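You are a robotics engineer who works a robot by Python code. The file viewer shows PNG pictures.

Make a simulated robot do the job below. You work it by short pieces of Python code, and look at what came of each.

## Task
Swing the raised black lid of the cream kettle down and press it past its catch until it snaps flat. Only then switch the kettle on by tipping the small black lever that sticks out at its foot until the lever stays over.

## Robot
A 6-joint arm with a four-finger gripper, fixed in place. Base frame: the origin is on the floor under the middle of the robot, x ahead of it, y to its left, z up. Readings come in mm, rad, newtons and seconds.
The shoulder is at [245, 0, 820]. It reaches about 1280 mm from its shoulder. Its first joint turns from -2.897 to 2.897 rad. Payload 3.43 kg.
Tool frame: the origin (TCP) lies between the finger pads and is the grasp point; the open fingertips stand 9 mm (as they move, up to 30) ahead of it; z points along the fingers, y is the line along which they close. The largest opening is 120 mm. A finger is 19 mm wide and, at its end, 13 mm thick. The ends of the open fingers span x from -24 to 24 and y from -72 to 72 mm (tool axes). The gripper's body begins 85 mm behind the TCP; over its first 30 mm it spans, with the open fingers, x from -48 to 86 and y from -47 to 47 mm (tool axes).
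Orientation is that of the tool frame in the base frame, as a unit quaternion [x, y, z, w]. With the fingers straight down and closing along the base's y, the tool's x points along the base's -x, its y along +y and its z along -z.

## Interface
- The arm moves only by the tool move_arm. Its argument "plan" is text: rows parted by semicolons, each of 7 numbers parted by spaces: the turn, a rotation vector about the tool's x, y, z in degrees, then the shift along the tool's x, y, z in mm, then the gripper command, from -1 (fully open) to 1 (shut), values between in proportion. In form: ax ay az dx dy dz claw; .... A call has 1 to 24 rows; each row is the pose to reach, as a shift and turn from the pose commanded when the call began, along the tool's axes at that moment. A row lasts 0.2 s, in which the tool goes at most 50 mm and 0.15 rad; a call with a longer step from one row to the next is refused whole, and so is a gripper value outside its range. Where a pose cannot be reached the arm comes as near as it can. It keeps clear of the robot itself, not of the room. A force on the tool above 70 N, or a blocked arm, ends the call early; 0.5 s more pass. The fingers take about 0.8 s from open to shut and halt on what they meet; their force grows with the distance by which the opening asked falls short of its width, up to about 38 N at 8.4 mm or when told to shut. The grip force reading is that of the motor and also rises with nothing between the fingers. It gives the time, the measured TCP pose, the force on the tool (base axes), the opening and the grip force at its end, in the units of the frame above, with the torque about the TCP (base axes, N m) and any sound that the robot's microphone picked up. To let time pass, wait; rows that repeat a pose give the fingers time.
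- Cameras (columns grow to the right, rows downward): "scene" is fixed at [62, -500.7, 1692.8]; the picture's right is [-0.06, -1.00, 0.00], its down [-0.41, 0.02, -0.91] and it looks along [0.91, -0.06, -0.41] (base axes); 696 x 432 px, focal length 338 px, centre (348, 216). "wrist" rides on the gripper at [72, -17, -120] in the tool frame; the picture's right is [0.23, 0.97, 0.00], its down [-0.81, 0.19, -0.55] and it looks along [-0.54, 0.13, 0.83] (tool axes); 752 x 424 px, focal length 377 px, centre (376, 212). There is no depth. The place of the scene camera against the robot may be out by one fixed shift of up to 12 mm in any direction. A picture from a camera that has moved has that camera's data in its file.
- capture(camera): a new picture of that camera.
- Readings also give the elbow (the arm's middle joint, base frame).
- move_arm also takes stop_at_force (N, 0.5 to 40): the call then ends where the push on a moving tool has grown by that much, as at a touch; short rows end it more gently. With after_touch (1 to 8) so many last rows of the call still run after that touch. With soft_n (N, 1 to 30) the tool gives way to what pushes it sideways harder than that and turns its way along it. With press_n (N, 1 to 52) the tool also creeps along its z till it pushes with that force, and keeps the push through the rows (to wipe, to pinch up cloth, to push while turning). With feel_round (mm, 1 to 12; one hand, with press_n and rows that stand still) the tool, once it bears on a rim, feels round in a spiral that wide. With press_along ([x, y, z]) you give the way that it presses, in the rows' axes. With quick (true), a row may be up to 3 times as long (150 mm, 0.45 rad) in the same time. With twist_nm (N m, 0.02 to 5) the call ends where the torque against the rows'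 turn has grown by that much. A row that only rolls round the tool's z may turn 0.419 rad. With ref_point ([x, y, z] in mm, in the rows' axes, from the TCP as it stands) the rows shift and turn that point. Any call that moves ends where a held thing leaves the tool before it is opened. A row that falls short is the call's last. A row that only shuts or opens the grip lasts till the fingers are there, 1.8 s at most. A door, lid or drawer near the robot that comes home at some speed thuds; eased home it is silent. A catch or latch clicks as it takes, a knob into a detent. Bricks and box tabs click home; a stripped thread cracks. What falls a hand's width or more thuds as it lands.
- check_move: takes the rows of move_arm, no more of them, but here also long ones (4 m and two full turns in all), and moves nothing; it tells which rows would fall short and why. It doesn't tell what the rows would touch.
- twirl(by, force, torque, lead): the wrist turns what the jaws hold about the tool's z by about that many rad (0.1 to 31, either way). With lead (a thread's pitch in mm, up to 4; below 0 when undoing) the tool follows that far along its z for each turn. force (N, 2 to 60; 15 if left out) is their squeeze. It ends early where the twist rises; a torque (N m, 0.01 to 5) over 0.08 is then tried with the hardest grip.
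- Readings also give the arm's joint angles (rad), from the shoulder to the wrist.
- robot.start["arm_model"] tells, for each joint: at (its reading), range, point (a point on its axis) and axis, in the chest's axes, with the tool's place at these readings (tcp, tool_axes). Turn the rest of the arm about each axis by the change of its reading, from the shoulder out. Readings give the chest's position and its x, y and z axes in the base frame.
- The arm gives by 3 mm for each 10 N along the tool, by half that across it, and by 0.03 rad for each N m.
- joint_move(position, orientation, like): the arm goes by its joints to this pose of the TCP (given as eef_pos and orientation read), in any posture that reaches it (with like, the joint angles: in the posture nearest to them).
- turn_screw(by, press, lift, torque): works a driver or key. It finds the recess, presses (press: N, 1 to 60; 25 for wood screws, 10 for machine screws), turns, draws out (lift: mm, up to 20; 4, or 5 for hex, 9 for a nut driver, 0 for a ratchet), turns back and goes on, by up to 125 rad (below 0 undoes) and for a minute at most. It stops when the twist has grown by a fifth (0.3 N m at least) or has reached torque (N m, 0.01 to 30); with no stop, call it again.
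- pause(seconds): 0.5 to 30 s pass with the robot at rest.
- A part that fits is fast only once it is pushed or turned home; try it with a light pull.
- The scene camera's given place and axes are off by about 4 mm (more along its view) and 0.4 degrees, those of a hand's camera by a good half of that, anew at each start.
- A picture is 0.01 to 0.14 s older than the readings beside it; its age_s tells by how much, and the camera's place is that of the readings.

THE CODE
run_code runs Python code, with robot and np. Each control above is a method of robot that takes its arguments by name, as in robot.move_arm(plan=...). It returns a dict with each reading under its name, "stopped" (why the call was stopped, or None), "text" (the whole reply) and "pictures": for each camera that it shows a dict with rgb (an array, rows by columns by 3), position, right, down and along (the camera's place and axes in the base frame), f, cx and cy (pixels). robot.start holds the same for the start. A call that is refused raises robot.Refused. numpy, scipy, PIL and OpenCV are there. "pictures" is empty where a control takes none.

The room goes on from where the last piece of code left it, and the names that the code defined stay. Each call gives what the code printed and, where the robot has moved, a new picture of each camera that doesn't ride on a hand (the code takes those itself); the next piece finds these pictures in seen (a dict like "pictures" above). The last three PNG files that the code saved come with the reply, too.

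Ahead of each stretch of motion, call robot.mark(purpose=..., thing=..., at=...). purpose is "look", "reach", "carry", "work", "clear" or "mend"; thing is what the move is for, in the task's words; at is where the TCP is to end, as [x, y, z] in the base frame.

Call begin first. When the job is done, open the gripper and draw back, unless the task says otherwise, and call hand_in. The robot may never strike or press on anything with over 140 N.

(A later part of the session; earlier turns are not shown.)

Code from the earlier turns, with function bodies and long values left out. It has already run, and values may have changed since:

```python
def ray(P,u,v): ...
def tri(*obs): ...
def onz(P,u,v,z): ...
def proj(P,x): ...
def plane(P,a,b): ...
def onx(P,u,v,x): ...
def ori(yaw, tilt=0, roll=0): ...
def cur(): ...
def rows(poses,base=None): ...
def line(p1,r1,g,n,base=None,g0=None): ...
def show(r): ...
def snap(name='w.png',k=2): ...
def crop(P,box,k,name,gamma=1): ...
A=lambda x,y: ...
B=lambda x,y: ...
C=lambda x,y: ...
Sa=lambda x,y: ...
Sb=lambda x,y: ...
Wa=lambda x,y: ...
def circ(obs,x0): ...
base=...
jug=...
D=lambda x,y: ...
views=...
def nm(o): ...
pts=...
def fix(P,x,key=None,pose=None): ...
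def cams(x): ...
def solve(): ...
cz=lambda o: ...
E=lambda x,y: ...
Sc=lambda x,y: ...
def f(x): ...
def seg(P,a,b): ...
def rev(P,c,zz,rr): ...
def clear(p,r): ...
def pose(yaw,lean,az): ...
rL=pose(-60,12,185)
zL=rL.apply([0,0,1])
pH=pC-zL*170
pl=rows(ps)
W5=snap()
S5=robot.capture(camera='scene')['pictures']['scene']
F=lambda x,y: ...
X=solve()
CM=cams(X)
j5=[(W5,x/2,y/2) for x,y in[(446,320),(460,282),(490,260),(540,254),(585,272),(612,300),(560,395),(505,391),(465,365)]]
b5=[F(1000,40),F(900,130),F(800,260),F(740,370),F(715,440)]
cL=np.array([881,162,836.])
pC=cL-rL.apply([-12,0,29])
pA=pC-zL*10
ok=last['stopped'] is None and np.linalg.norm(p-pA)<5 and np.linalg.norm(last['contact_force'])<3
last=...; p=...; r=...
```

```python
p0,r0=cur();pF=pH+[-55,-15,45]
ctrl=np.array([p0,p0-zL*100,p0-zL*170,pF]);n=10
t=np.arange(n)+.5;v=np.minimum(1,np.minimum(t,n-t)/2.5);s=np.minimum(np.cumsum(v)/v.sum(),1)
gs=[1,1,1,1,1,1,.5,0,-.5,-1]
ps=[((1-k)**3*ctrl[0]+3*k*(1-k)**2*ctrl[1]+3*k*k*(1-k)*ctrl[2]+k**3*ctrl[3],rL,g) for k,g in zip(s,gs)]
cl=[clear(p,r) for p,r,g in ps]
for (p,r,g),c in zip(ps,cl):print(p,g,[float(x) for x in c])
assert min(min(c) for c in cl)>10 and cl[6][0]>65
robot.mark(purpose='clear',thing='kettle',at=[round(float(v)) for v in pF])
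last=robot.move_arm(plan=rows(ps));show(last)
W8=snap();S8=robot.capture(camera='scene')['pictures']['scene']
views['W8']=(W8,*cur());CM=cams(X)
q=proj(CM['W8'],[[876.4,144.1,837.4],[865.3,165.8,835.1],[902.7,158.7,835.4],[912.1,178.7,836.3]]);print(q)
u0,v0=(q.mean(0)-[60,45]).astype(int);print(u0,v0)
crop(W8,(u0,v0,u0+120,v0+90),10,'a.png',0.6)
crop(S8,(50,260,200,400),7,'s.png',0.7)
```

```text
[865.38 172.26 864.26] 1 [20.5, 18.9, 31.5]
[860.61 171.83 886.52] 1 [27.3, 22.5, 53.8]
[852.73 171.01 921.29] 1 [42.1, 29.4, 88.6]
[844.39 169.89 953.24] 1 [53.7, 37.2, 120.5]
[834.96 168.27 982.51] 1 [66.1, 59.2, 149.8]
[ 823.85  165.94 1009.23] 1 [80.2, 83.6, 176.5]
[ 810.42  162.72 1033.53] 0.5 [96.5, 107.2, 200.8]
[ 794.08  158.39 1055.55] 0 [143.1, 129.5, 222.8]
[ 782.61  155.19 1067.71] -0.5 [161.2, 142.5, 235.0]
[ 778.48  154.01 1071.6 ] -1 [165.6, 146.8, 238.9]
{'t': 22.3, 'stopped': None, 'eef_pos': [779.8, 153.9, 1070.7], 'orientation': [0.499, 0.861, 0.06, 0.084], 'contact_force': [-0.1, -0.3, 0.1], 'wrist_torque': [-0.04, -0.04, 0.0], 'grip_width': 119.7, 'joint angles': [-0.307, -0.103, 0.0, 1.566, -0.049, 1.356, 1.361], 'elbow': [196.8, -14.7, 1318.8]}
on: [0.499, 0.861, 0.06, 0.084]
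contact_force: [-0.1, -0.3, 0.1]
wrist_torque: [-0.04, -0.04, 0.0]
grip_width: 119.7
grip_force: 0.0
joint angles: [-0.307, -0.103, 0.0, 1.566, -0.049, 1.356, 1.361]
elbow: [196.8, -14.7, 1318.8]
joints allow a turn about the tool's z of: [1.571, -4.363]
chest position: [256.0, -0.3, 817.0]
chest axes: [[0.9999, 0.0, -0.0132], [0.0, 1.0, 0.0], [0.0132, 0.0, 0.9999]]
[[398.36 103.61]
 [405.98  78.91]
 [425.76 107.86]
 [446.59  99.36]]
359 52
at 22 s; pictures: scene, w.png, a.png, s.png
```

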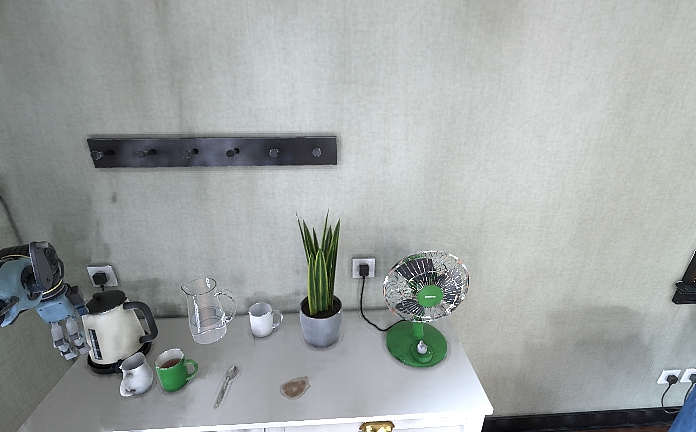

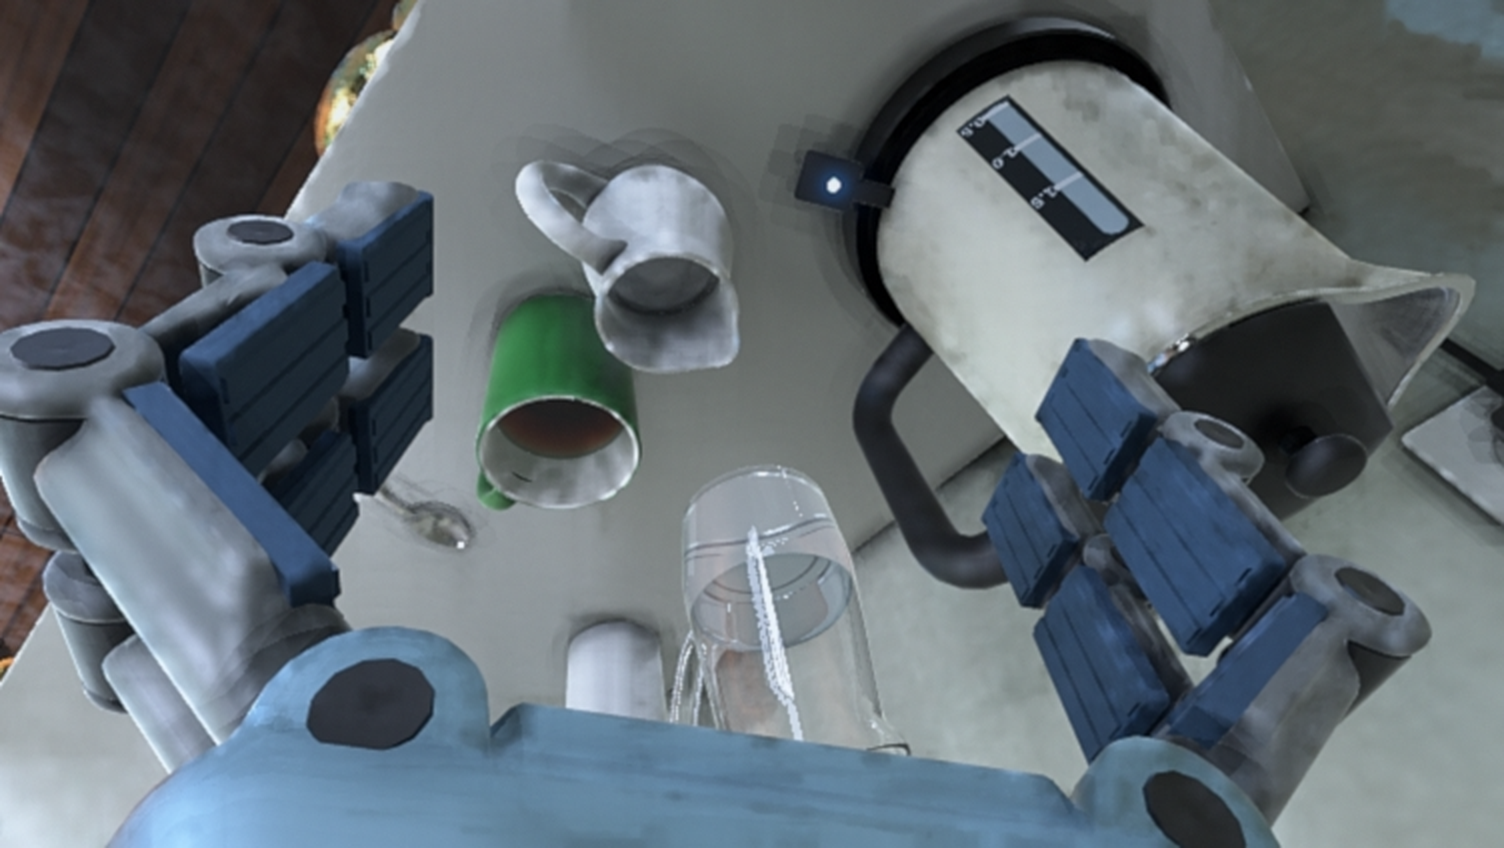

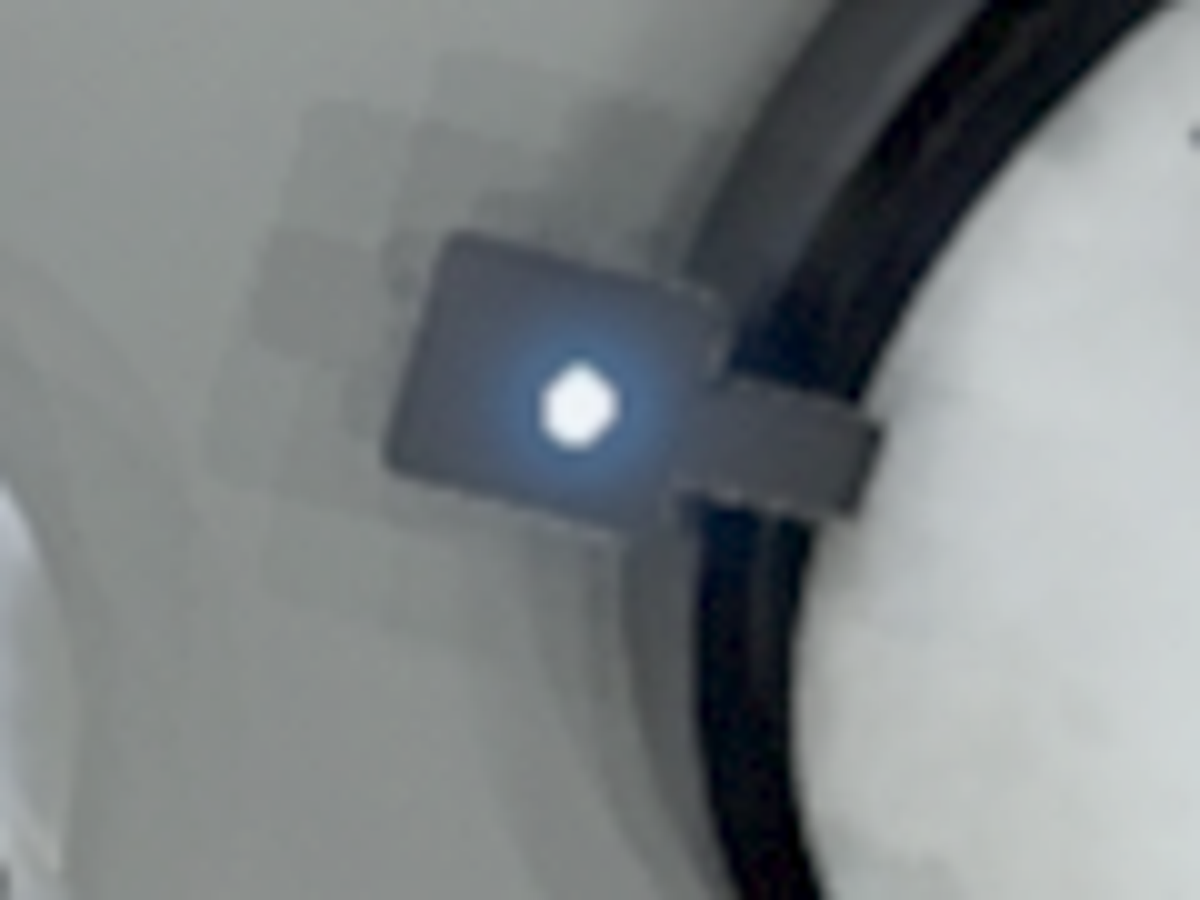

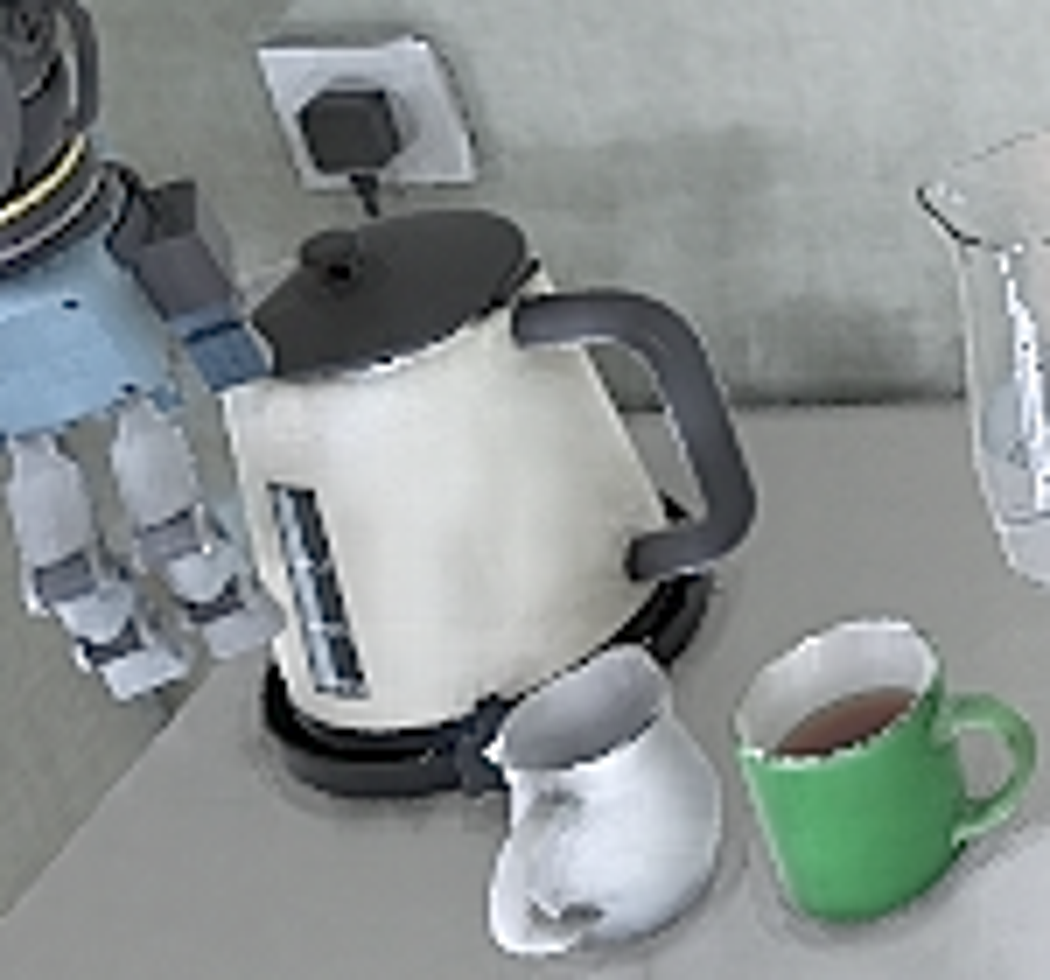

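Request:
hand_in()

```text
Handed in.
```

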